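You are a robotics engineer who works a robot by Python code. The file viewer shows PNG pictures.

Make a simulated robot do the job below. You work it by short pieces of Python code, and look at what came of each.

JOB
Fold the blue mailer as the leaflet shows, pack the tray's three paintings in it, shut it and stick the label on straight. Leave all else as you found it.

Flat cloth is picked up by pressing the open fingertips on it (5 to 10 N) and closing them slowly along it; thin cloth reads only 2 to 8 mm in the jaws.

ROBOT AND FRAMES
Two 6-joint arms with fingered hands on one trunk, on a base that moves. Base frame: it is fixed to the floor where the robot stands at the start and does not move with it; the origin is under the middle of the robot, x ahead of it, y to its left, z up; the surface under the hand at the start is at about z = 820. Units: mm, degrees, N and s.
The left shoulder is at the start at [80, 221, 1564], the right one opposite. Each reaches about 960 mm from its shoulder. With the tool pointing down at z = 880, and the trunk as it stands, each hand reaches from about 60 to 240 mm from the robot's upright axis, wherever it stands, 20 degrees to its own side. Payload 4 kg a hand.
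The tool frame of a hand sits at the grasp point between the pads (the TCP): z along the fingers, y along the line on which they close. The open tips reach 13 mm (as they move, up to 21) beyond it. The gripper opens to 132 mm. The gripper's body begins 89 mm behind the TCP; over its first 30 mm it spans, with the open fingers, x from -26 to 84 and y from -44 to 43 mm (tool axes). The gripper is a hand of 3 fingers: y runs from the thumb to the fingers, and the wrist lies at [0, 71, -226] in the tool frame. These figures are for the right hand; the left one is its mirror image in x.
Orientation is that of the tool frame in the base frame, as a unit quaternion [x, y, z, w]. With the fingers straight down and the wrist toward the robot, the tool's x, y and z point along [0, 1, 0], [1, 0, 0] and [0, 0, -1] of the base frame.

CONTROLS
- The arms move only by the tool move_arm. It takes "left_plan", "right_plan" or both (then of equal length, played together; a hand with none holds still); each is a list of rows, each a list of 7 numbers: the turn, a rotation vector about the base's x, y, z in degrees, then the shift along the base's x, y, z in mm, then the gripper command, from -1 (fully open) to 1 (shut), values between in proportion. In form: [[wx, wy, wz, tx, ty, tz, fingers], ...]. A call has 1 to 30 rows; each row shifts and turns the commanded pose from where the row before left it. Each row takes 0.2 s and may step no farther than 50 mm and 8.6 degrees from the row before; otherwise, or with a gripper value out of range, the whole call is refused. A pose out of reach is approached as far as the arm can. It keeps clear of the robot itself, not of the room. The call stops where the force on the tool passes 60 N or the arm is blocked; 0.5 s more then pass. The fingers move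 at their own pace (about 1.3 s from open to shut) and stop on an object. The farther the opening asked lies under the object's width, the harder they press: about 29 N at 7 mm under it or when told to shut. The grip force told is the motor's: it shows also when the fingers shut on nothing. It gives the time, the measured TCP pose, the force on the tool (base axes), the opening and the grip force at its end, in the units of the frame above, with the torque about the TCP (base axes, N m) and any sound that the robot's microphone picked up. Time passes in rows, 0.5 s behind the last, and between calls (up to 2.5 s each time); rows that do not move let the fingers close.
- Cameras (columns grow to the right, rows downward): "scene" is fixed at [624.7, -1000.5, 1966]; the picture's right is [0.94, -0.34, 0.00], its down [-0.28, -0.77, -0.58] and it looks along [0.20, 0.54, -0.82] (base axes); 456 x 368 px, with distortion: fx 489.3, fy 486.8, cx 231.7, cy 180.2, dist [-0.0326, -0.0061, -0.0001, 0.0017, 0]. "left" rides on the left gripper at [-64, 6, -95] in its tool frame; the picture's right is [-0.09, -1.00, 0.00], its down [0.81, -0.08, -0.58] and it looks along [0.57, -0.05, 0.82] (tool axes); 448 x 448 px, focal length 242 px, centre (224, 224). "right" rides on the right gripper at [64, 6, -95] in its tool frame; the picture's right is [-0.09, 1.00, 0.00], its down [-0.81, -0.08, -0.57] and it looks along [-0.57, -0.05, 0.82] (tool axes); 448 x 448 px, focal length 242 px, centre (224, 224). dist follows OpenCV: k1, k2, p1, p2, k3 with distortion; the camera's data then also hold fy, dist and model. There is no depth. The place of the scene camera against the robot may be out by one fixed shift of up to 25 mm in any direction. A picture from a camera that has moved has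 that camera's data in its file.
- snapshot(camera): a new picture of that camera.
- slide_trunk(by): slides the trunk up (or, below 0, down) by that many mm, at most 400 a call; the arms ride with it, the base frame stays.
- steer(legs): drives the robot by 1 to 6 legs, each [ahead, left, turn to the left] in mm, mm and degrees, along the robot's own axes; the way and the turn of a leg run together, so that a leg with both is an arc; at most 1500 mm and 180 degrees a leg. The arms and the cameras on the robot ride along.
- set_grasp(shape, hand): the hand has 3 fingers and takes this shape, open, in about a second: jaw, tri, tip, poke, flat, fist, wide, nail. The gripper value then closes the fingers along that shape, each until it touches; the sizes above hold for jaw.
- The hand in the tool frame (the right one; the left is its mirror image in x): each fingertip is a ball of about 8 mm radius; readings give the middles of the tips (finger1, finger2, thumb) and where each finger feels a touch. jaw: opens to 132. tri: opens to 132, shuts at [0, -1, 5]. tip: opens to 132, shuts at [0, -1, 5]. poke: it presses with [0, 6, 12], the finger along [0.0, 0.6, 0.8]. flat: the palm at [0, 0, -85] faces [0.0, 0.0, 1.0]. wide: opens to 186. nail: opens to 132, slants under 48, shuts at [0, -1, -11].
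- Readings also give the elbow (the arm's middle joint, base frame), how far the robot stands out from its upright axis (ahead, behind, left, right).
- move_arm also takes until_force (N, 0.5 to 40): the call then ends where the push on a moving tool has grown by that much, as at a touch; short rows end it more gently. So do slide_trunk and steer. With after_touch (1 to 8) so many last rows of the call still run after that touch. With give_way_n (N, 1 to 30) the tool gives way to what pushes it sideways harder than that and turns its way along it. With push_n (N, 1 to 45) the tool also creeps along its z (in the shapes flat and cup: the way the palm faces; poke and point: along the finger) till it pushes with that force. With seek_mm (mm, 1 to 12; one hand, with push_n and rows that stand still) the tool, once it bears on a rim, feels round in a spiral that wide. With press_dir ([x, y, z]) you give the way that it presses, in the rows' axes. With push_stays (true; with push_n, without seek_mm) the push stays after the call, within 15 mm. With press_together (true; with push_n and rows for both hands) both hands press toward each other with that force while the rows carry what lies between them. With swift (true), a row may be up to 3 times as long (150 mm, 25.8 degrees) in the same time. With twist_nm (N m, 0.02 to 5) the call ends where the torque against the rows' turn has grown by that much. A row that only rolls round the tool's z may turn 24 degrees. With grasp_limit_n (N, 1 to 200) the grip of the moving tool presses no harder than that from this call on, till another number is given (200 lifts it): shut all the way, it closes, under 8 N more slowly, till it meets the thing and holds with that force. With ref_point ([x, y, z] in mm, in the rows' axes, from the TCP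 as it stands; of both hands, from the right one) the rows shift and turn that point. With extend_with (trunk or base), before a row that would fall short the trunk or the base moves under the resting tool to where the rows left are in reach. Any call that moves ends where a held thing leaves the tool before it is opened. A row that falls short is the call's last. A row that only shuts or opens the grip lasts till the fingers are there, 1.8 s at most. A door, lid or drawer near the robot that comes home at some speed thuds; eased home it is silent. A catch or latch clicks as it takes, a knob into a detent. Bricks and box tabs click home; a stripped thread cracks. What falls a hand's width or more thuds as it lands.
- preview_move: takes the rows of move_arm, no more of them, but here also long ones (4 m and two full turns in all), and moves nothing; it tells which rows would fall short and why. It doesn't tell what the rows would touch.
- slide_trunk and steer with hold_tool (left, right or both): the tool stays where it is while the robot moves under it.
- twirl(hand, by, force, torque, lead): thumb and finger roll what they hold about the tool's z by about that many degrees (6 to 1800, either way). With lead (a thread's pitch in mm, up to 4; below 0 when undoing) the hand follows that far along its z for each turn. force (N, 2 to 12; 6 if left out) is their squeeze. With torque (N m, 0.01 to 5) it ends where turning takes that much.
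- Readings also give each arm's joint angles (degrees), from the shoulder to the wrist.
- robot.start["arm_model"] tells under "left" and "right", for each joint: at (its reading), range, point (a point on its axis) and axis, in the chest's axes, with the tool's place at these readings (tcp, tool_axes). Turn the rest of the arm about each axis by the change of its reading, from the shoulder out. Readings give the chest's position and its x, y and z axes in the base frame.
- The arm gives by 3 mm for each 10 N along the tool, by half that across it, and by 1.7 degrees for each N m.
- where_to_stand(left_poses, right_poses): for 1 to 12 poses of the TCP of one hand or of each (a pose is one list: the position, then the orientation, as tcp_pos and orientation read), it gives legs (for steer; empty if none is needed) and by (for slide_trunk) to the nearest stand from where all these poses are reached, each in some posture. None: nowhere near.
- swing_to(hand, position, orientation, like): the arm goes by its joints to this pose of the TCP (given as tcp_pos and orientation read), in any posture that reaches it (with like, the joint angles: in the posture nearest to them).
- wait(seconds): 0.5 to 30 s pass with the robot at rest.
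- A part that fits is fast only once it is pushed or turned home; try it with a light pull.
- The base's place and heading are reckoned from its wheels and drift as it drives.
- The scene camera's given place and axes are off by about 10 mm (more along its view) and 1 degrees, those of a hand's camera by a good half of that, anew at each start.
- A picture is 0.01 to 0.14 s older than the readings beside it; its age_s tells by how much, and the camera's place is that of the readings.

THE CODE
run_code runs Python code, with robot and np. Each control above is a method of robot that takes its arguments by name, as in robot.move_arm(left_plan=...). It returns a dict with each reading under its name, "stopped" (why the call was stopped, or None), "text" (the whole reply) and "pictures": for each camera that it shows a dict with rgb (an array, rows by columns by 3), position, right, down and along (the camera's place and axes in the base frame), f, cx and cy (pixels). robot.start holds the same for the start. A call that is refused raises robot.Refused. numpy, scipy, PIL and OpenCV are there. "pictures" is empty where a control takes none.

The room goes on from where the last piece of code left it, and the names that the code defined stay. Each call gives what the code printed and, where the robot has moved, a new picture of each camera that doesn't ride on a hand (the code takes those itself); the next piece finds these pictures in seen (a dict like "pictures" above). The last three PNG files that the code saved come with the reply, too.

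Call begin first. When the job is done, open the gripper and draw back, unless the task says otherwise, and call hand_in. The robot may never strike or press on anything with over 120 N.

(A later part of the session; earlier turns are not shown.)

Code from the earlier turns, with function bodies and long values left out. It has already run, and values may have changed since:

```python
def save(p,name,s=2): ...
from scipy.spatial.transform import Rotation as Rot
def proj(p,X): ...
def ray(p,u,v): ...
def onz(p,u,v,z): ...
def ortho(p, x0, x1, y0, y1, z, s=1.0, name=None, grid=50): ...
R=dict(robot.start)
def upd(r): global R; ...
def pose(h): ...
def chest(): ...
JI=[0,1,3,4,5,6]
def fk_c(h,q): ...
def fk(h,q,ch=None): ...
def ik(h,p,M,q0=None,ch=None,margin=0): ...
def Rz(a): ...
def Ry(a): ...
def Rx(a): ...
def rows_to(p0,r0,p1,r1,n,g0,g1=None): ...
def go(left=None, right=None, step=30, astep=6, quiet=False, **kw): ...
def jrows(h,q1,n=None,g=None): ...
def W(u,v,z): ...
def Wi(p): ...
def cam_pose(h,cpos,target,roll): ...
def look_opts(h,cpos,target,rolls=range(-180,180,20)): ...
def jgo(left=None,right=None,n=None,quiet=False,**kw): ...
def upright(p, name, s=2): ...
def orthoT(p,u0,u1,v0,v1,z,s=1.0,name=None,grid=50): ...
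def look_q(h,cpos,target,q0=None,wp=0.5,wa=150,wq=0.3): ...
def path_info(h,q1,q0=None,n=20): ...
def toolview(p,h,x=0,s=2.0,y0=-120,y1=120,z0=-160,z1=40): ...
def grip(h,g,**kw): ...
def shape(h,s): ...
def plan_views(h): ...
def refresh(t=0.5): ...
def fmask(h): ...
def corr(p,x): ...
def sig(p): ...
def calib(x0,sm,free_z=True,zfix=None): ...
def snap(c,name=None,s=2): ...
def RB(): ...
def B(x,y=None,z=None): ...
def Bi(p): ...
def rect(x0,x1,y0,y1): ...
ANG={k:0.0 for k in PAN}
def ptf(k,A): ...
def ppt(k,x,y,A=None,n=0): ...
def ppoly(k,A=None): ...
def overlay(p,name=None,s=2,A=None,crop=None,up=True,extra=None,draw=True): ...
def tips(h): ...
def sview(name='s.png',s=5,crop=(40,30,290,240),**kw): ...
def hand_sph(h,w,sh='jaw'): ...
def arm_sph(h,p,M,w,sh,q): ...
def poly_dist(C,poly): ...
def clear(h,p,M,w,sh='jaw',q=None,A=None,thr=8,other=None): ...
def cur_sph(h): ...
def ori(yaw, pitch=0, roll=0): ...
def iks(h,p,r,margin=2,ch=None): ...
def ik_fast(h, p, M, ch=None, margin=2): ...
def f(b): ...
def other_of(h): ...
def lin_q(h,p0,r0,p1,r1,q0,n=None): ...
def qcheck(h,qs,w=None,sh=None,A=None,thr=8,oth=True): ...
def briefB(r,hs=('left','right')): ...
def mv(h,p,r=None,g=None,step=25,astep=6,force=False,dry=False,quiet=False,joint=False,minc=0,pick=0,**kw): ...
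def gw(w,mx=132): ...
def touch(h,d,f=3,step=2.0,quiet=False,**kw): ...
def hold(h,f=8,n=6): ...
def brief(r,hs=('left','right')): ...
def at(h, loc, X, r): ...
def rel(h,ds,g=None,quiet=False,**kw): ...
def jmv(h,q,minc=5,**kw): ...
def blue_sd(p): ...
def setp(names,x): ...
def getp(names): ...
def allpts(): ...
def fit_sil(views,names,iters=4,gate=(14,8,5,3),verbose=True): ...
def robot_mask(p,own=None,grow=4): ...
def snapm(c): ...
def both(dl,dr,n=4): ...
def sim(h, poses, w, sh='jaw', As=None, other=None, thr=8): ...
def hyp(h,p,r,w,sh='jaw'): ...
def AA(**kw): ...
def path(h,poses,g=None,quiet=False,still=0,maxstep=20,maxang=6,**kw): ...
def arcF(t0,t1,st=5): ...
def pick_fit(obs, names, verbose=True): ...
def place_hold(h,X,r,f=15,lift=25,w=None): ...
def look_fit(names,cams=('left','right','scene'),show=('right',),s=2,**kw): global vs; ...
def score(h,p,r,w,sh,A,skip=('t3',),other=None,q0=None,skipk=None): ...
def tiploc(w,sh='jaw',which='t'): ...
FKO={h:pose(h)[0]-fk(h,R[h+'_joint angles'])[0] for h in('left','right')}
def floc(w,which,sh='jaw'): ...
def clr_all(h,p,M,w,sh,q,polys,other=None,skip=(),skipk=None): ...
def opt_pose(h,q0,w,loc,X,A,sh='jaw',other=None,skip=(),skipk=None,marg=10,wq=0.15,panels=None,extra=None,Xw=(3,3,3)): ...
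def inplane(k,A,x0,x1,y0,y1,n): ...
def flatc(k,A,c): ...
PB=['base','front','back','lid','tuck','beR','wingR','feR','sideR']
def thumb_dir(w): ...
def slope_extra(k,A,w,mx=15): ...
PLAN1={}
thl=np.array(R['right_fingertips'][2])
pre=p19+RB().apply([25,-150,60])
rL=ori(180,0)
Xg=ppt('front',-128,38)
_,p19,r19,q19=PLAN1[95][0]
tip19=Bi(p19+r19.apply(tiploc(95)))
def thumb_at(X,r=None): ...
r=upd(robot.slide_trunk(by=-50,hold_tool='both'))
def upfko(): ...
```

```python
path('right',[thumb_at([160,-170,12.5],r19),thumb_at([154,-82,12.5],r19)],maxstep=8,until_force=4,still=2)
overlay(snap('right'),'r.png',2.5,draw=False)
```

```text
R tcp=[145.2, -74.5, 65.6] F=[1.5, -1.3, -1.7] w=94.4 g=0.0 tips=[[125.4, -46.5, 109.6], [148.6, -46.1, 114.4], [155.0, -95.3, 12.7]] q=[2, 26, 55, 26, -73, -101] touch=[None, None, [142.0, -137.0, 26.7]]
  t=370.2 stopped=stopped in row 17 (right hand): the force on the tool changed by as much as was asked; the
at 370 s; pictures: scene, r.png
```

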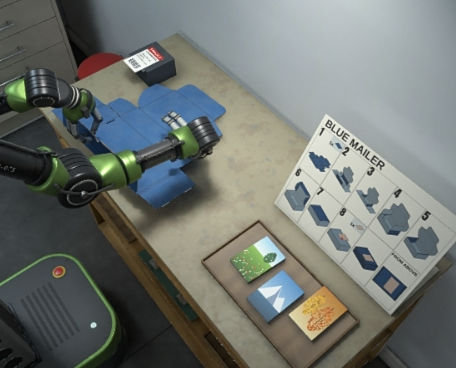

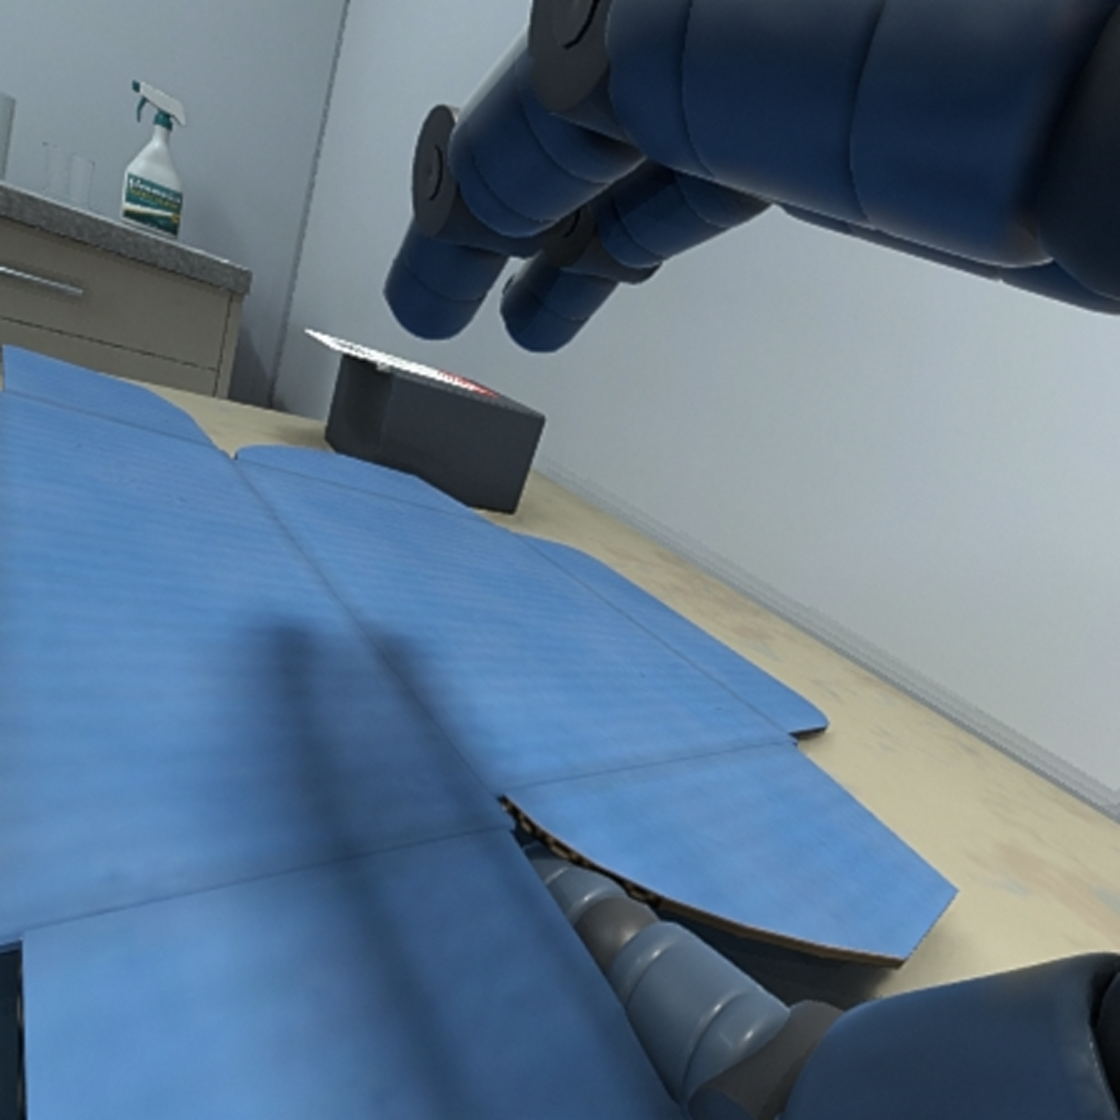

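```python
def rotB(axis,deg): return RB()*Rot.from_rotvec(np.array(axis,float)/np.linalg.norm(axis)*np.radians(deg))*RB().inv()
rA=rotB([0,0,1],6)*rotB([1,0,0],9)*r19; print(RB().inv().apply(rA.apply(thumb_dir(95))))
sim('right',[thumb_at([154,-96,12.5],rA),thumb_at([152,-80,12.5],rA)],95)
path('right',[thumb_at([155,-96,12.5],rA),thumb_at([152,-80,12.5],rA)],maxstep=5,maxang=3,until_force=5,still=2)
overlay(snap('right'),'r.png',2.5,draw=False)
```

```text
[-0.01032044  0.97840735 -0.20642806]
0 [143. -85.  68.] [   5   36   34   37  -71 -116] {'back': (3.5, 't3'), 'lid': (2.1, 't3'), 'beR': (6.2, 't3'), 'wingR': (2.1, 't3'), 'table': (5.1, 't3')}
1 [141. -69.  68.] [   3   34   37   37  -71 -114] {'back': (2.7, 't3'), 'lid': (2.1, 't3'), 'beR': (8.0, 't2'), 'wingR': (5.6, 't3'), 'table': (5.1, 't3')}
R tcp=[144.6, -69.9, 69.5] F=[2.9, -2.3, -1.4] w=94.3 g=0.0 tips=[[123.0, -51.1, 117.3], [146.2, -49.2, 122.1], [155.1, -81.5, 14.3]] q=[4, 34, 38, 37, -71, -114] touch=[None, None, [147.7, -129.2, 25.2]]
  t=372.3 stopped=
at 372 s; pictures: scene, r.png
```

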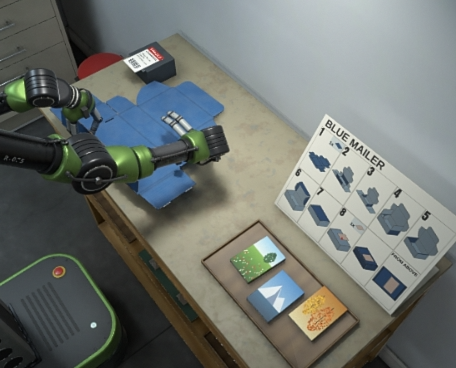

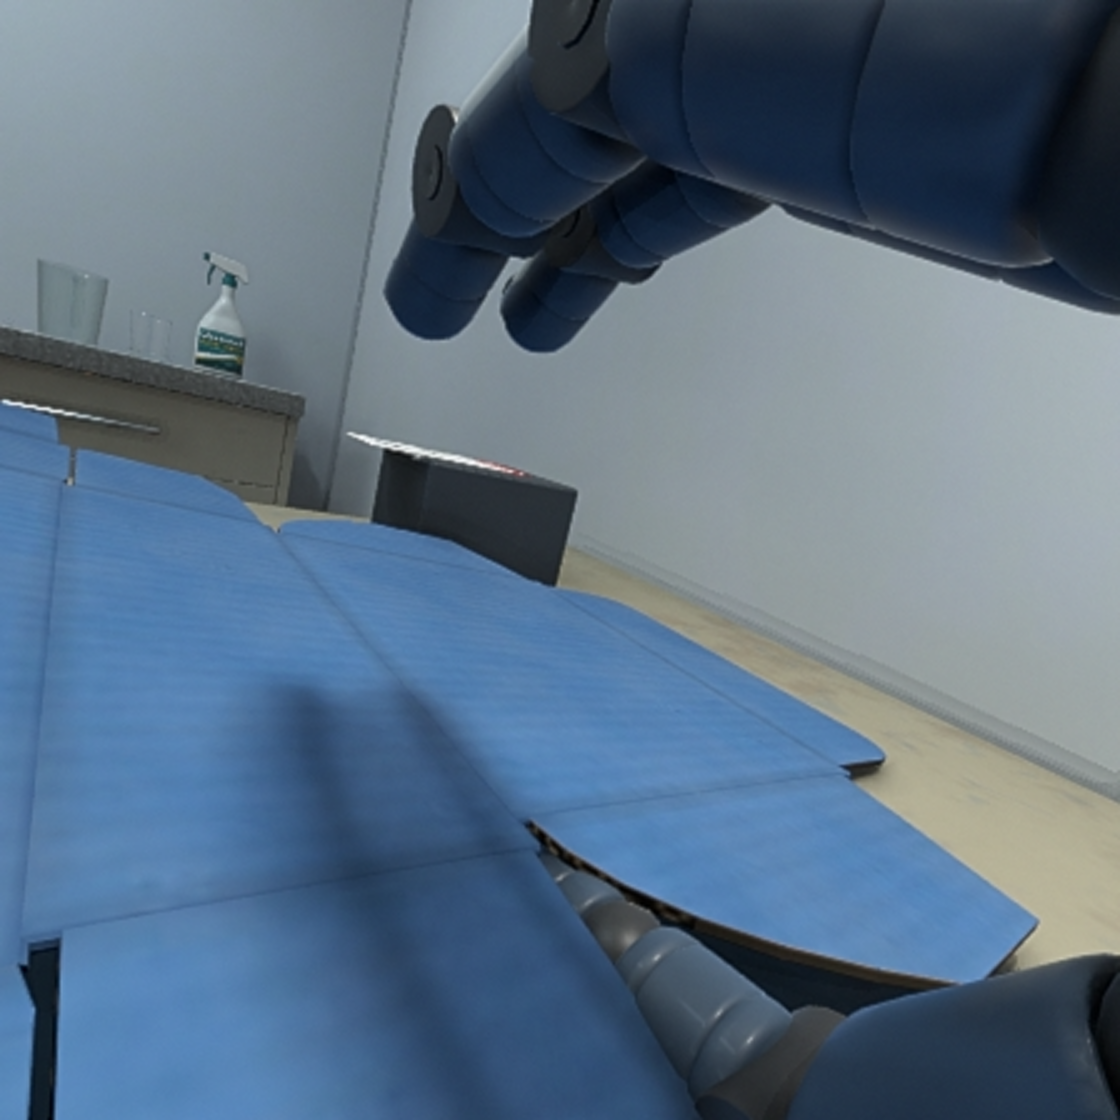

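```python
rel('right',[[2,0,0]]*2+[[0,0,0]]*2)
rel('left',[[0,0,-5]]*12+[[0,0,0]]*3,until_force=6)
brief(refresh())
overlay(snap('right'),'r.png',2,draw=False); overlay(snap('left'),'l.png',2,draw=False)
```

```text
R tcp=[145.6, -68.9, 67.6] F=[1.8, -1.8, -1.4] w=95.1 g=0.1 tips=[[124.2, -50.3, 115.6], [147.3, -48.4, 120.2], [156.1, -80.3, 13.2]] q=[3, 35, 36, 37, -70, -114] touch=[None, None, [149.7, -124.2, 22.7]]
  t=373.2 stopped= 
L tcp=[-74.9, 41.6, 57.3] F=[-3.3, 3.1, 0.2] w=0.0 g=11.9 tips=[[-84.3, 53.6, 52.2], [-82.0, 29.5, 53.5], [-67.5, 41.3, 53.4]] q=[-34, -9, 110, -25, -69, -141] touch=[[-79.5, 53.0, 50.4], [-77.0, 30.8, 51.5], [-74.3, 40.4, 54.5]]
  t=376.4 stopped= 
L tcp=[-74.9, 41.6, 57.3] F=[-3.3, 2.9, 0.1] w=0.0 g=11.3 tips=[[-83.6, 53.3, 51.5], [-82.0, 29.5, 53.5], [-67.5, 41.3, 53.4]] q=[-34, -9, 110, -25, -69, -141] touch=[[-79.2, 54.4, 50.8], [-76.7, 29.8, 51.2], [-73.3, 40.7, 53.8]]
R tcp=[147.5, -67.0, 69.2] F=[3.0, -2.7, -0.7] w=94.8 g=0.0 tips=[[125.9, -48.2, 117.0], [149.0, -46.2, 121.8], [158.2, -78.6, 14.9]] q=[3, 35, 36, 37, -70, -114] touch=[None, None, [150.8, -128.8, 23.5]]
  t=376.9 stopped=
at 377 s; pictures: scene, r.png, l.png
```

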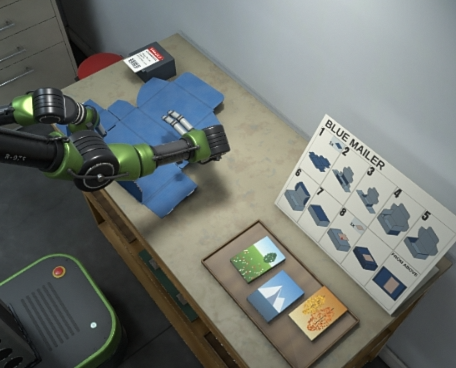

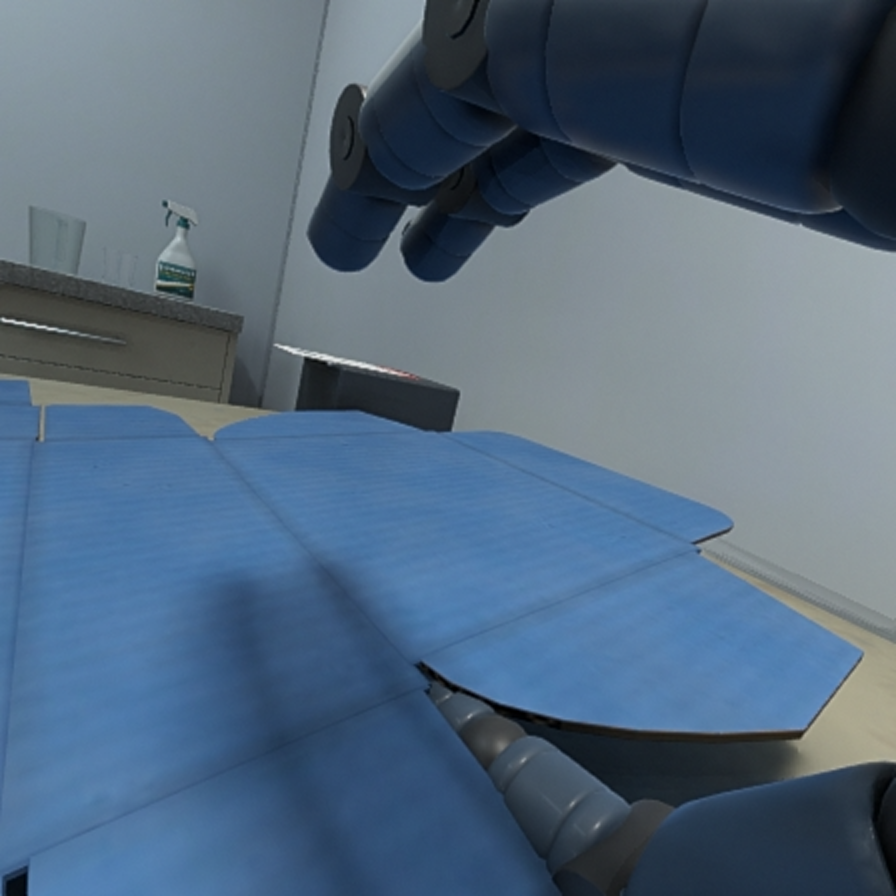

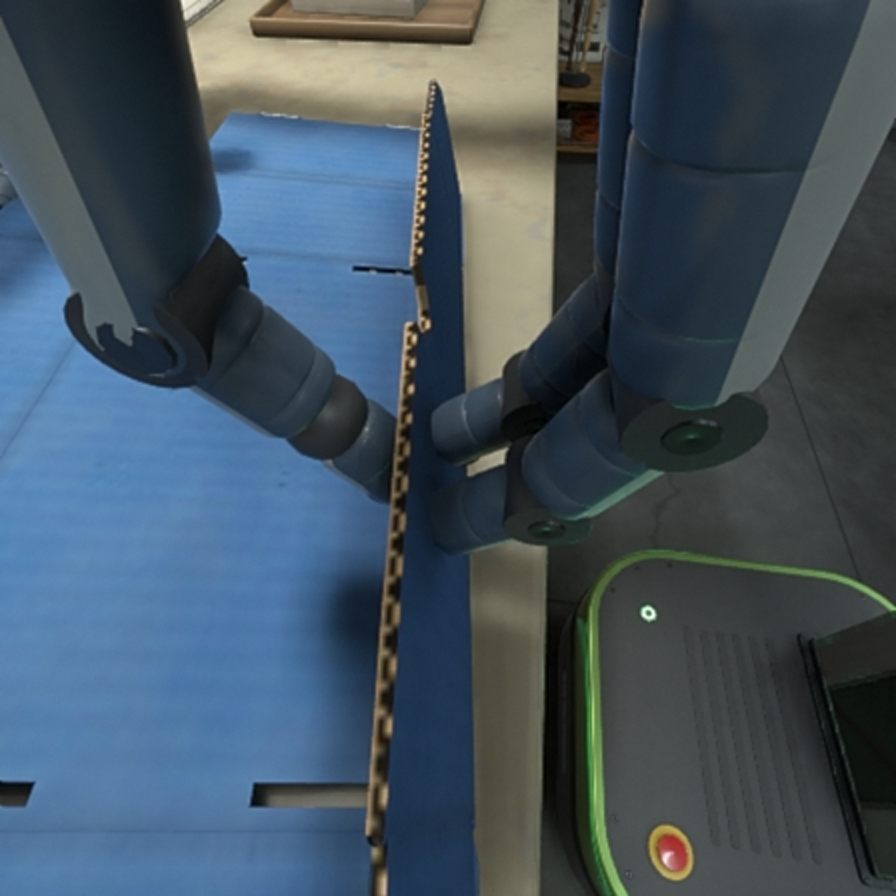

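```python
rel('right',[[1.5,-1,0]]*2+[[0,0,0]]*3)
grip('left',gw(40)); brief(refresh())
rel('left',[[0,0,12]]*6,quiet=True)
grip('left',gw(56))
look_fit(None,show=('left','right'))
```

```text
R tcp=[148.7, -69.5, 67.8] F=[2.3, -1.6, -0.7] w=95.3 g=0.1 tips=[[127.2, -50.7, 115.6], [150.3, -48.7, 120.4], [159.3, -81.1, 13.5]] q=[4, 36, 34, 37, -70, -115] touch=[None, None, [152.0, -130.9, 23.0]]
  t=378.0 stopped= 
L tcp=[-72.4, 40.5, 57.1] F=[0.2, -0.5, 0.5] w=39.8 g=0.1 tips=[[-100.6, 52.8, 52.1], [-99.6, 27.8, 51.5], [-43.4, 41.5, 53.4]] q=[-34, -9, 110, -25, -69, -141]
R tcp=[149.6, -68.6, 68.8] F=[-0.2, 0.2, -0.6] w=94.8 g=0.1 tips=[[128.3, -49.9, 116.8], [151.5, -48.1, 121.5], [159.8, -79.6, 13.4]] q=[4, 36, 34, 38, -70, -115] touch=[None, None, [161.9, -88.9, 23.6]]
  t=380.2 stopped=
at 383 s; pictures: scene, l.png, r.png
```

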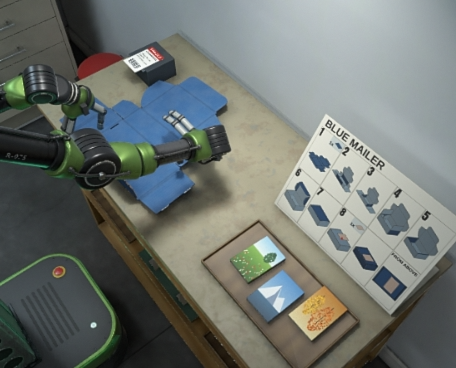

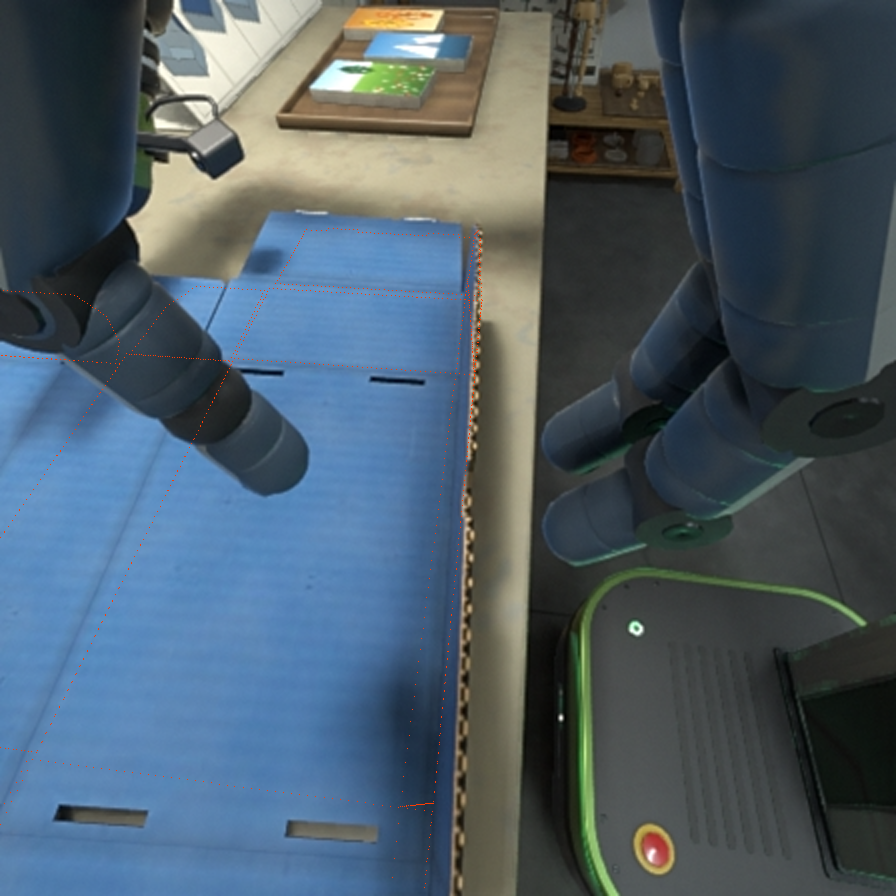

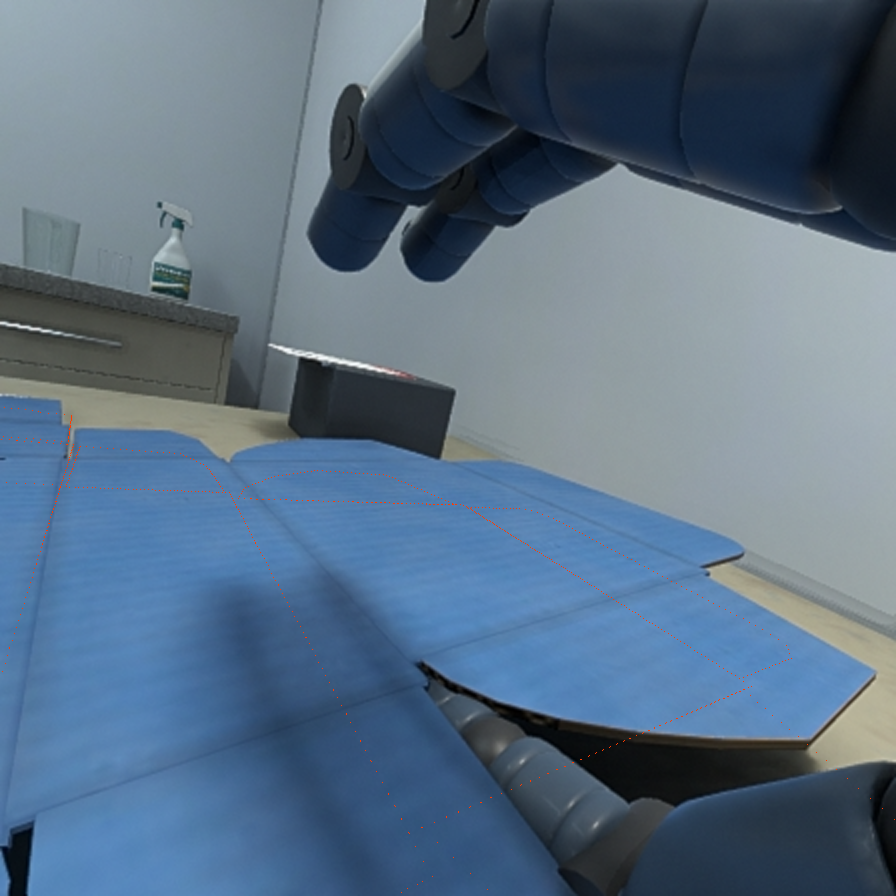

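```python
mv('left',B(-2,5,125),ori(172,0),minc=-5)
mv('left',B(-2,5,45),ori(172,0),minc=-5)
touch('left',[0,0,-32],9,1.5)
hold('left',20)
brief(refresh())
ANG['back']=17; ANG['front']=88
look_fit(['u','v','a','back','front'],show=('left','right','scene'))
```

```text
L tcp=[-2.3, 4.4, 125.2] F=[0.2, -0.2, 0.3] w=55.3 g=0.0 tips=[[-35.2, 20.5, 120.3], [-40.3, -2.6, 119.7], [33.8, -1.2, 121.7]] q=[-31, 4, 108, -17, -74, -156]
  t=384.5 stopped= 
  lin clear: {'front': (2.6, 'f2')} [ -30.    2.   96.  -18.  -62. -152.]
L tcp=[-2.1, 5.5, 44.0] F=[-0.2, -0.6, 0.7] w=55.3 g=0.2 tips=[[-35.0, 21.6, 39.2], [-40.1, -1.5, 38.5], [34.0, -0.1, 40.5]] q=[-31, 2, 96, -18, -62, -152]
  t=385.8 stopped= 
L tcp=[-0.5, 6.7, 19.7] F=[-1.5, -0.3, 4.3] w=55.8 g=0.0 tips=[[-34.5, 23.8, 14.3], [-38.4, -0.3, 13.9], [35.6, 1.1, 16.5]] q=[-31, 2, 92, -19, -58, -150] touch=[None, None, [39.7, 1.5, 6.0]]
  t=390.6 stopped=stopped in row 22 (left hand): the force on the tool changed by as much as was asked; the  
L tcp=[-1.1, 5.4, 17.5] F=[-1.4, 3.0, 16.1] w=56.0 g=0.0 tips=[[-35.1, 22.5, 12.4], [-39.0, -1.6, 12.0], [35.0, -0.2, 14.0]] q=[-30, 2, 91, -19, -58, -150] touch=[[-34.6, 21.1, 3.1], [-38.5, -0.9, 3.5], [38.8, -0.6, 3.8]]
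  t=392.3 stopped= {'left_still pressing with': 20}
L tcp=[-1.0, 5.5, 17.5] F=[-2.1, 3.2, 20.4] w=56.0 g=0.1 tips=[[-35.0, 22.6, 12.5], [-38.9, -1.5, 12.1], [35.1, -0.1, 13.9]] q=[-30, 2, 91, -19, -58, -150] touch=[[-35.5, 22.0, 3.9], [-38.6, -1.1, 3.3], [38.4, 0.1, 3.5]]
R tcp=[148.2, -69.1, 69.2] F=[0.9, -1.7, -3.7] w=94.0 g=0.0 tips=[[126.9, -50.3, 117.2], [150.1, -48.5, 121.8], [158.1, -80.4, 15.7]] q=[4, 36, 34, 38, -70, -115] touch=[None, None, [157.9, -86.3, 23.1]]
  t=392.8 stopped= {'left_still pressing with': 20}
fit {'u': 590.9, 'v': -208.4, 'a': 4.2, 'back': 16.9, 'front': 88.5} n [52, 113, 134] rms 0.92
at 393 s; pictures: scene, l.png, r.png, s.png
```

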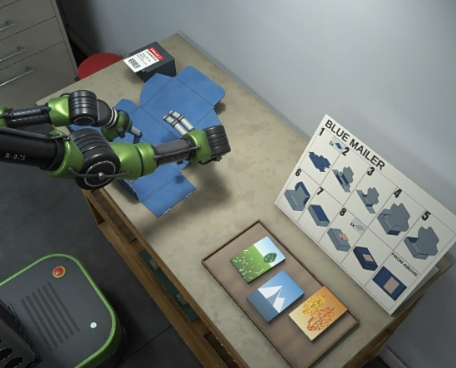

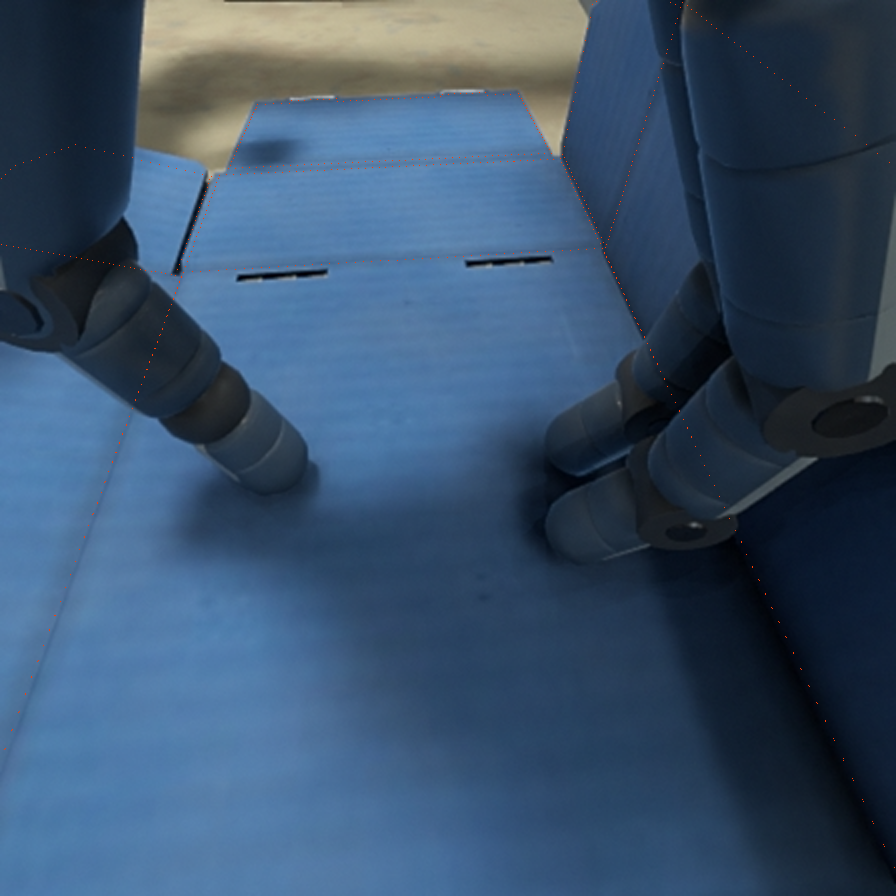

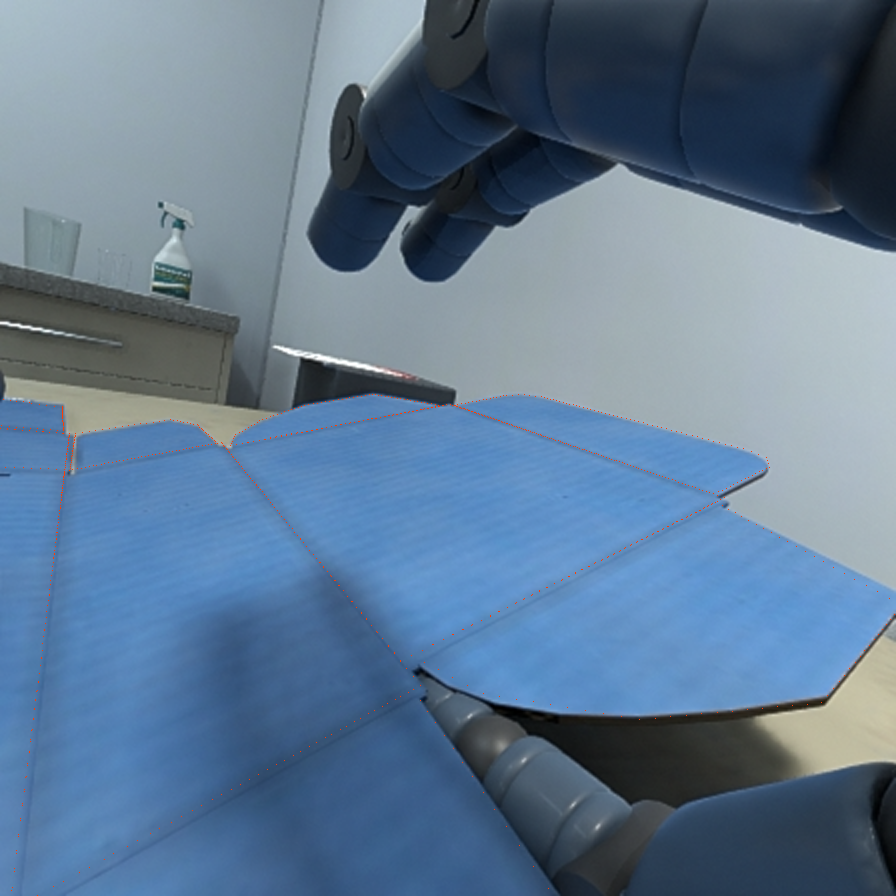

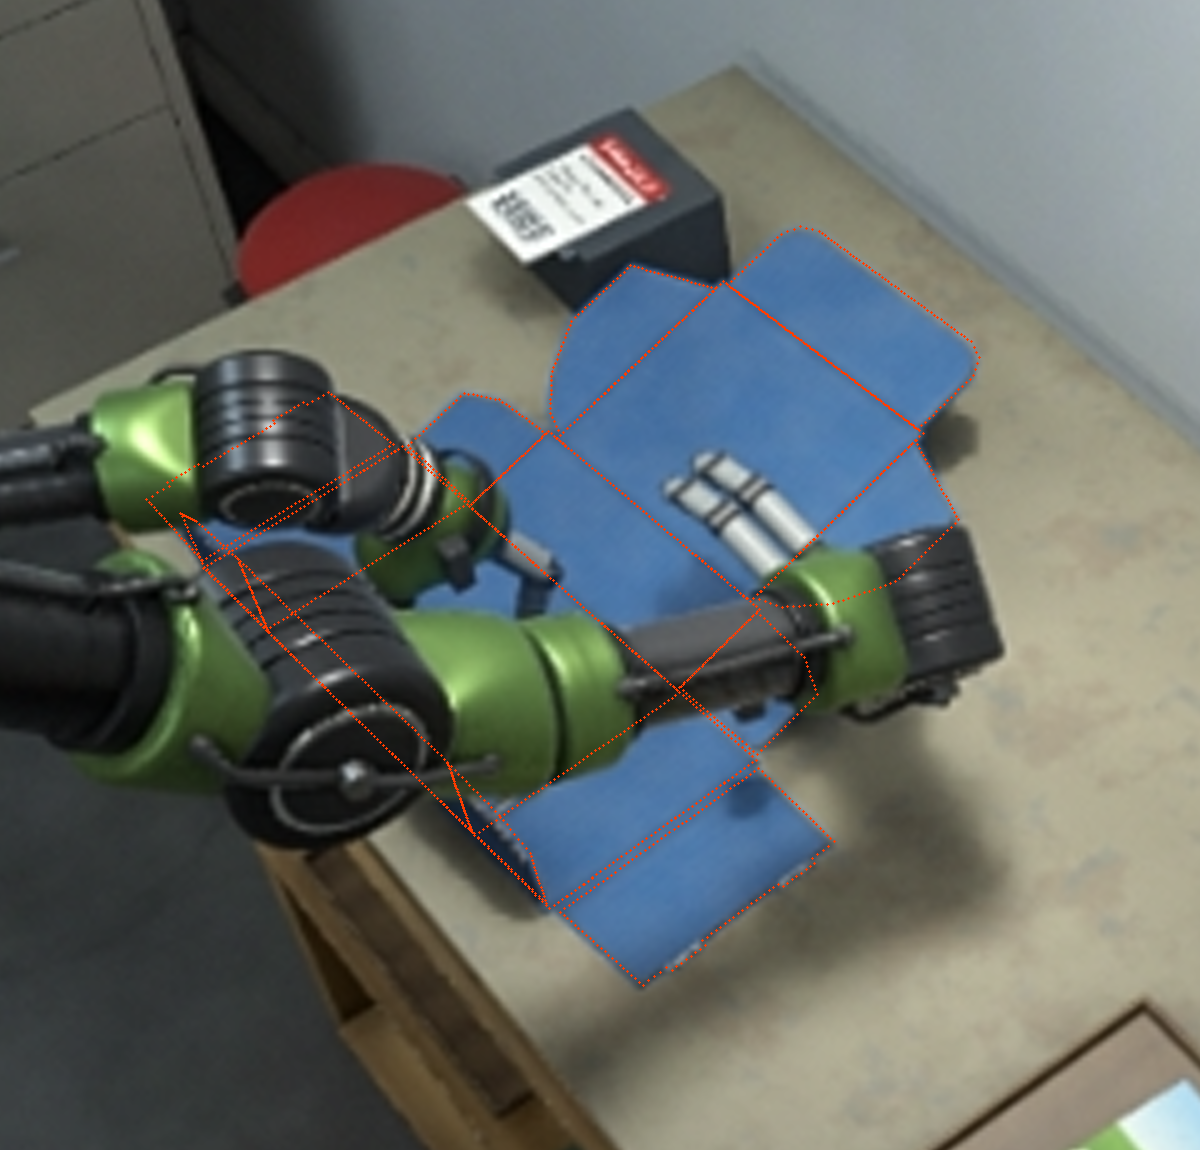

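```python
brief(R)
c0,C0=chest(); print(c0)
_chest=chest
def with_dz(dz):
    global chest
    chest=(lambda:(_chest()[0]+[0,0,dz],_chest()[1])) if dz else _chest
with_dz(-50)
oL=cur_sph('left'); w=95
q=np.array(R['right_joint angles']); PL=[]
for th_,y0 in((27,-98),(32,-84),(40,-84),(50,-84),(60,-84),(70,-84),(80,-84),(90,-84)):
    A=AA(back=th_)
    q,p,r,inf,e=opt_pose('right',q,w,tiploc(w),inplane('back',A,150,156,y0-1,y0+1,-11),A,other=oL,skip=('t3','t2'),panels=PB,extra=slope_extra('back',A,w,2),marg=5)
    PL.append((th_,p,r,q))
    print(th_,q.round().astype(int)[JI],flatc('back',A,Bi(p+r.apply(tiploc(w)))).round(),'dir',RB().inv().apply(r.apply(thumb_dir(w))).round(2),inf,round(e,1))
with_dz(0)
p,r=pose('left'); print(clear('left',p,r.as_matrix(),56,'jaw',R['left_joint angles'],AA(back=90),15))
```

```text
L tcp=[-4.7, -10.3, 17.5] F=[-1.9, 3.3, 20.4] w=56.0 g=0.1 tips=[[-38.0, 8.4, 12.5], [-43.0, -15.5, 12.1], [31.0, -17.5, 13.9]] q=[-30, 2, 91, -19, -58, -150] touch=[[-38.5, 7.8, 3.9], [-42.6, -15.2, 3.3], [34.3, -17.4, 3.5]]
R tcp=[140.9, -91.6, 69.2] F=[0.8, -1.8, -3.8] w=94.0 g=0.0 tips=[[120.4, -71.8, 117.2], [143.7, -71.1, 121.8], [150.2, -103.3, 15.7]] q=[4, 36, 34, 38, -70, -115] touch=[None, None, [149.8, -109.2, 23.1]]
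  t=392.8 stopped= {'left hand out of reach, approached as far as the arm can': 'row 1 (row 1: joint 5 at its end (1 is at the shoulder); short by 21.0 mm and 5.0 degrees)', 'right hand out of reach, approached as far as the arm can': "row 17 (row 17: the arm would meet the robot's body; short by 17.0 mm and 0.0 degrees)", 'left_still pressing with': 20}
[ 165.2 -182.1 1453.7]
27 [   5   39   35   44  -80 -116] [155. -97. -11.] dir [-0.03  1.   -0.06] (5.8, 'beR', 't1') 0.0
32 [   4   39   35   45  -81 -117] [155. -85. -11.] dir [-0.06  1.   -0.04] (5.0, 'wingR', 't1') 0.0
40 [   5   39   35   48  -82 -118] [156. -83. -11.] dir [-0.07  1.    0.02] (5.8, 'wingR', 't1') 0.0
50 [   6   38   36   51  -85 -119] [150. -83. -11.] dir [-0.08  0.99  0.08] (5.1, 'beR', 't1') 0.1
60 [   7   36   37   54  -87 -120] [150. -83. -11.] dir [-0.08  0.99  0.15] (5.6, 'beR', 't1') 0.0
70 [   6   37   36   54  -90 -121] [150. -83. -11.] dir [-0.14  0.98  0.15] (6.5, 'wingR', 'f1') 0.3
80 [   9   41   22   62  -92 -117] [156. -85. -12.] dir [0.01 0.94 0.35] (1.4, 'wingR', 'f2') 2.1
90 [   8   42   22   57  -95 -115] [150. -83. -11.] dir [-0.05  0.95  0.29] (3.2, 'beR', 't1') 1.4
{'base': (1.2, 'f3'), 'front': (2.4, 'f1'), 'back': (13.2, 't1'), 'table': (4.2, 'f3')}
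at 393 s; pictures: none, as the robot has not moved
```

```python
r=upd(robot.slide_trunk(by=-50,hold_tool='both')); hold('left',20); refresh(); upfko()
def fixtip(p,r,w,h='right',i=2):
    return (p+r.apply(tiploc(w)-np.array(R[h+'_fingertips'][i])),r)
path('right',[(p,r) for _,p,r,_ in PL[:2]],maxstep=4,maxang=3,still=3)
overlay(snap('right'),'r0.png',2,draw=False)
path('right',[(p,r) for _,p,r,_ in PL[2:4]],maxstep=4,maxang=3,still=3)
ANG['back']=48
look_fit(['u','v','a','back','lid'],show=('right','scene'))
```

```text
L tcp=[-4.8, -10.4, 17.7] F=[-1.0, 2.4, 19.8] w=55.8 g=0.1 tips=[[-38.0, 8.3, 12.8], [-43.0, -15.6, 12.5], [31.0, -17.6, 13.9]] q=[-30, 3, 99, -17, -65, -153] touch=[[-38.7, 6.3, 2.9], [-42.2, -14.8, 3.7], [34.8, -18.5, 3.9]]
  t=395.8 stopped= {'left_still pressing with': 20}
R tcp=[139.7, -84.3, 89.2] F=[2.0, -2.5, -3.3] w=94.9 g=0.0 tips=[[118.3, -74.8, 139.8], [141.5, -72.5, 144.5], [149.1, -86.2, 34.5]] q=[4, 38, 36, 45, -81, -118] touch=[None, None, [145.6, -90.6, 40.8]]
  t=398.7 stopped= {'left_still pressing with': 20}
R tcp=[126.2, -87.7, 108.6] F=[3.4, -1.1, -1.2] w=94.4 g=0.0 tips=[[105.9, -85.1, 160.4], [129.1, -82.9, 164.9], [134.4, -82.4, 53.9]] q=[6, 38, 35, 51, -85, -120] touch=[None, None, [129.4, -81.8, 57.8]]
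  t=401.3 stopped= {'left_still pressing with': 20}
fit {'u': 590.4, 'v': -209.4, 'a': 4.5, 'back': 48.5, 'lid': -0.0} n [55, 109, 129] rms 0.72
at 401 s; pictures: scene, r0.png, r.png, s.png
```

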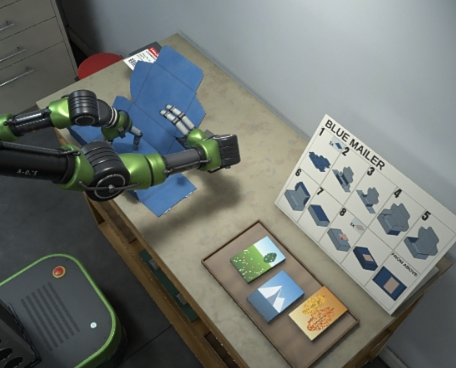

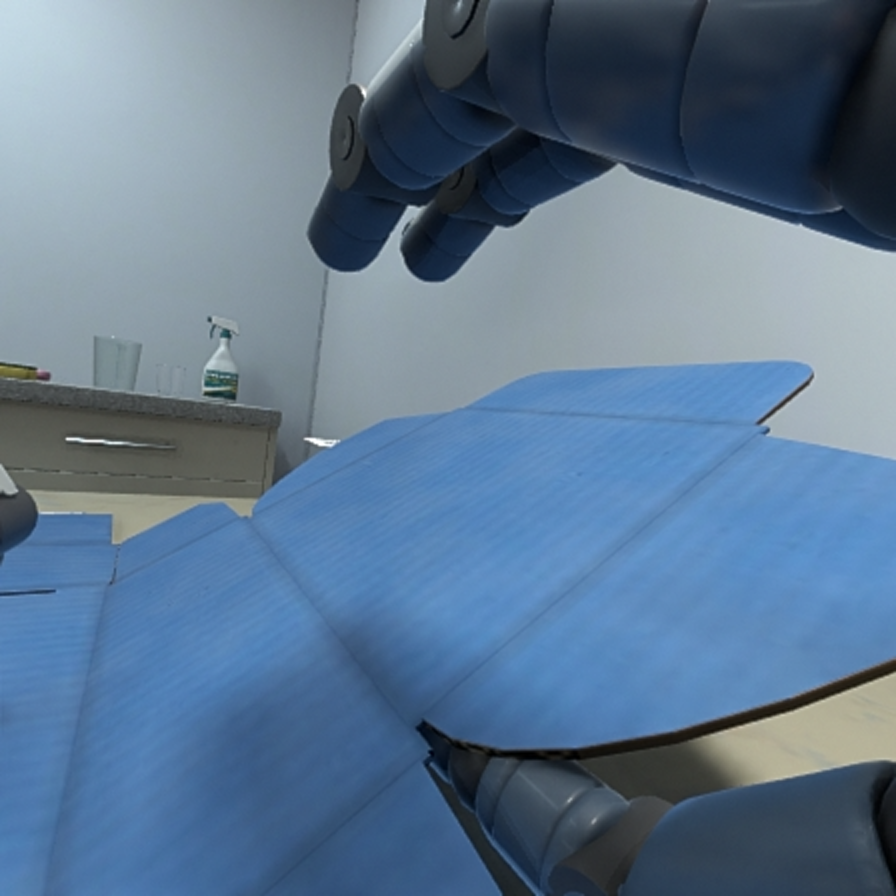

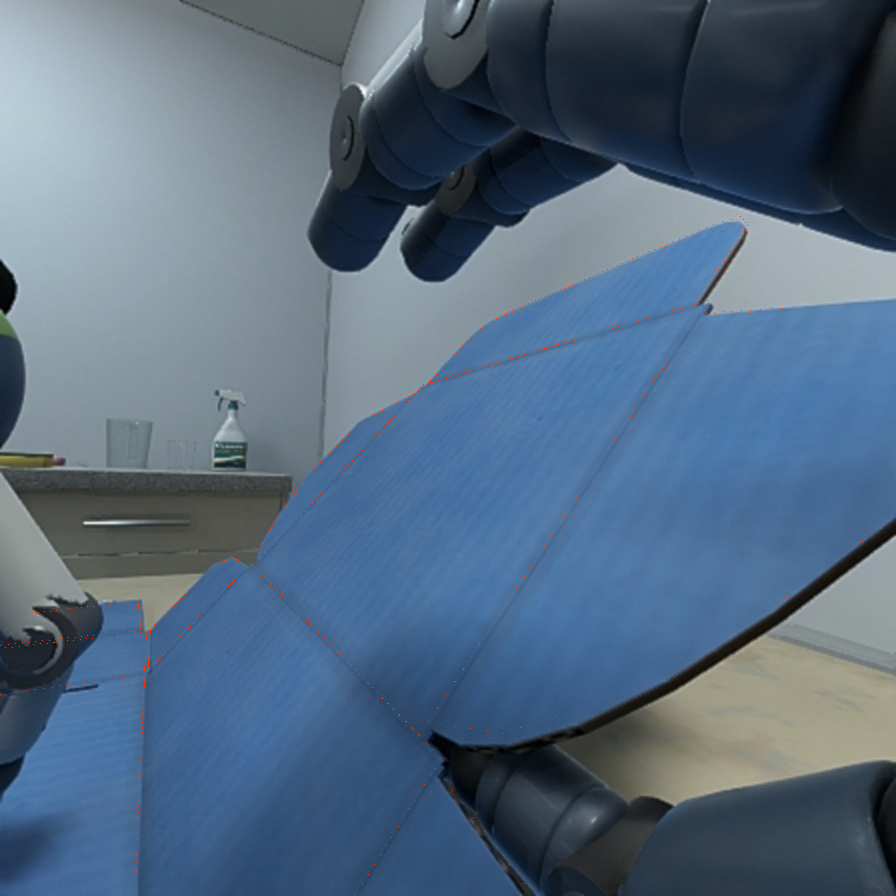

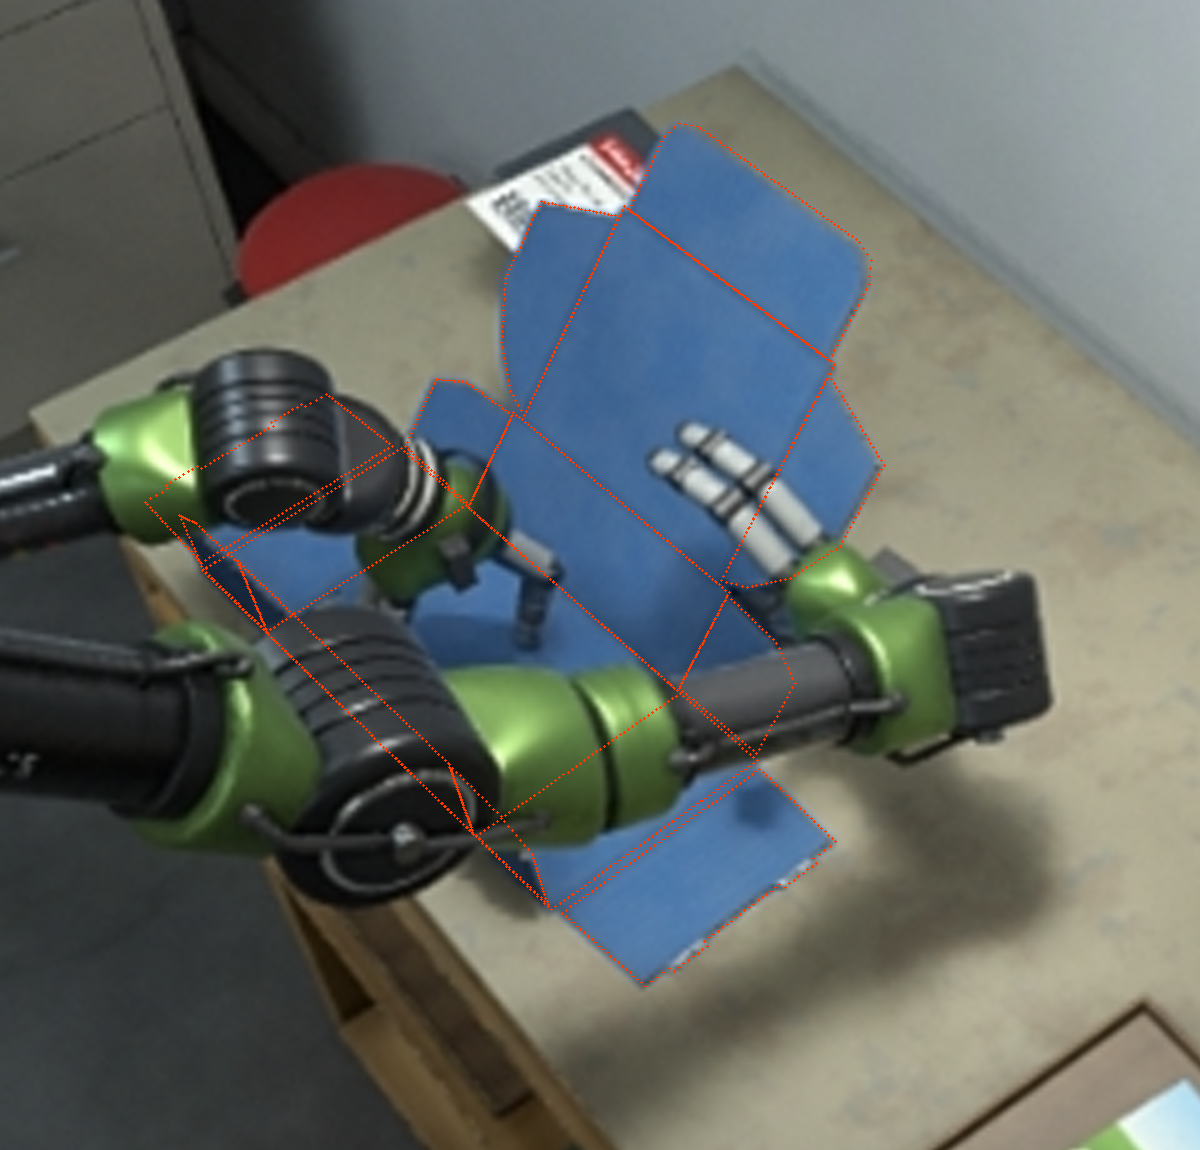

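```python
p0,r0=pose('right'); tip0=flatc('back',ANG,Bi(tips('right')[2])); print(tip0); th0=ANG['back']; thl=np.array(R['right_fingertips'][2])
def arcB(ths,frac):
    return [(at('right',thl,ppt('back',tip0[0],tip0[1],AA(back=t),tip0[2]),rotB([0,-1,0],frac*(t-th0))*r0),rotB([0,-1,0],frac*(t-th0))*r0) for t in ths]
ths=[60,70,80,90,96]
for fr in(0.6,0.8):
    sim('right',arcB(ths,fr),95,As=[AA(back=t) for t in ths],other=cur_sph('left'),thr=12)
p,r=pose('left'); print(clear('left',p,r.as_matrix(),56,'jaw',R['left_joint angles'],AA(back=96),15))
```

```text
[154.08094981 -82.02225341  -8.75751513]
0 [108. -87. 118.] [   6   30   50   52  -86 -119] {'back': (1.9, 't3'), 'lid': (0.5, 't3'), 'beR': (4.3, 't2'), 'wingR': (1.7, 't2')}
1 [ 91. -87. 123.] [   7   25   60   54  -85 -121] {'back': (1.8, 't3'), 'lid': (0.5, 't3'), 'beR': (4.1, 't2'), 'wingR': (1.6, 't2')}
2 [ 74. -87. 125.] [   7   20   67   55  -84 -124] {'back': (1.7, 't3'), 'lid': (0.4, 't3'), 'beR': (3.9, 't2'), 'wingR': (1.5, 't2')}
3 [ 55. -87. 125.] [   8   16   73   57  -82 -128] {'back': (1.6, 't3'), 'lid': (0.3, 't3'), 'beR': (3.6, 't2'), 'wingR': (1.4, 't2')}
4 [ 44. -87. 124.] [   9   13   75   58  -81 -131] {'back': (1.6, 't3'), 'lid': (0.3, 't3'), 'beR': (3.5, 't2'), 'wingR': (1.3, 't2')}
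0 [106. -87. 117.] [   6   29   52   53  -85 -121] {'back': (1.9, 't3'), 'lid': (0.6, 't3'), 'beR': (4.4, 't2'), 'wingR': (1.7, 't2')}
1 [ 88. -87. 121.] [   7   23   62   55  -83 -124] {'back': (1.9, 't3'), 'lid': (0.5, 't3'), 'beR': (4.3, 't2'), 'wingR': (1.7, 't2')}
2 [ 68. -87. 122.] [   8   18   69   57  -81 -130] {'back': (1.8, 't3'), 'lid': (0.5, 't3'), 'beR': (4.2, 't2'), 'wingR': (1.6, 't2')}
3 [ 49. -87. 120.] [   9   13   74   60  -78 -136] {'back': (1.8, 't3'), 'lid': (0.5, 't3'), 'beR': (4.1, 't2'), 'wingR': (1.6, 't2'), 'other': (37, 'f3', 'palm')}
4 [ 38. -87. 118.] [   9   11   77   62  -76 -141] {'back': (1.8, 't3'), 'lid': (0.5, 't3'), 'beR': (4.0, 't2'), 'wingR': (1.6, 't2')}
{'base': (0.6, 'f3'), 'front': (4.4, 'f1'), 'back': (4.8, 't1'), 'lid': (7.0, 't1'), 'table': (3.6, 'f3')}
at 401 s; pictures: none, as the robot has not moved
```

```python
path('right',arcB(np.arange(53,94,5),0.6),maxstep=8,still=3)
ANG['back']=92
look_fit(['u','v','a','back','lid'],show=('scene',))
ths=[100,110,120,128,136]
for fr in(0.6,0.75):
    sim('right',arcB(ths,fr),95,As=[AA(back=t) for t in ths],thr=15)
```

```text
R tcp=[49.0, -88.4, 124.5] F=[2.9, 0.1, -0.8] w=94.4 g=0.0 tips=[[7.6, -85.6, 161.8], [26.4, -83.4, 176.1], [80.8, -83.3, 79.2]] q=[8, 14, 74, 57, -82, -130] touch=[None, None, [74.7, -82.2, 78.3]]
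  t=405.6 stopped= {'left_still pressing with': 20}
fit {'u': 591.0, 'v': -205.9, 'a': 4.3, 'back': 87.5, 'lid': 9.5} n [52, 53, 141] rms 0.75
0 [ 37. -87. 122.] [   8   12   77   59  -80 -133] {'back': (1.5, 't3'), 'lid': (1.0, 't3'), 'beR': (3.5, 't2'), 'wingR': (-2.0, 'f1')}
1 [ 19. -87. 116.] [   9    8   80   62  -77 -139] {'back': (1.4, 't3'), 'lid': (0.7, 'f3'), 'beR': (3.2, 't2'), 'wingR': (-7.4, 'f1')}
2 [  3. -87. 108.] [  10    5   82   65  -75 -146] {'back': (1.3, 't3'), 'lid': (-7.0, 'f3'), 'beR': (3.0, 't2'), 'wingR': (-10.8, 'f1')}
3 [-10. -87.  99.] [  10    3   82   68  -73 -152] {'back': (1.3, 't3'), 'lid': (-5.4, 'f3'), 'beR': (2.8, 't2'), 'wingR': (-6.2, 'f2')}
4 [-21. -87.  89.] [  11    1   82   71  -71 -159] {'back': (1.2, 't3'), 'lid': (0.7, 't3'), 'feR': (12.9, 'cam'), 'beR': (2.6, 't2'), 'wingR': (-2.6, 'f1')}
0 [ 32. -87. 117.] [   9   10   78   62  -76 -141] {'back': (1.7, 't3'), 'lid': (1.1, 't3'), 'beR': (3.9, 't2'), 'wingR': (2.3, 't2')}
1 [ 14. -87. 109.] [  10    6   80   67  -73 -149] {'back': (1.6, 't3'), 'lid': (1.1, 't3'), 'beR': (3.8, 't2'), 'wingR': (2.2, 't2')}
2 [ -3. -87.  99.] [  10    3   81   71  -70 -159] {'back': (1.6, 't3'), 'lid': (1.0, 't3'), 'beR': (3.6, 't2'), 'wingR': (2.1, 't2')}
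3 [-15. -87.  89.] [  11    2   80   76  -69 -168] {'back': (1.5, 't3'), 'lid': (1.0, 't3'), 'beR': (3.5, 't2'), 'inR': (12.7, 'cam'), 'wingR': (-0.8, 'f1')}
4 [-26. -87.  77.] [ 12   0  79 -99  68   3] {'front': (-0.8, 'f3'), 'back': (1.5, 't3'), 'lid': (1.0, 't3'), 'feR': (4.1, 'f1'), 'beR': (3.4, 't2'), 'sideR': (7.1, 'cam'), 'brR': (3.4, 'cam'), 'inR': (-1.2, 'cam'), 'wingR': (-3.9, 'f1'), 'table': (1.8, 'cam')}
at 406 s; pictures: scene, s.png
```

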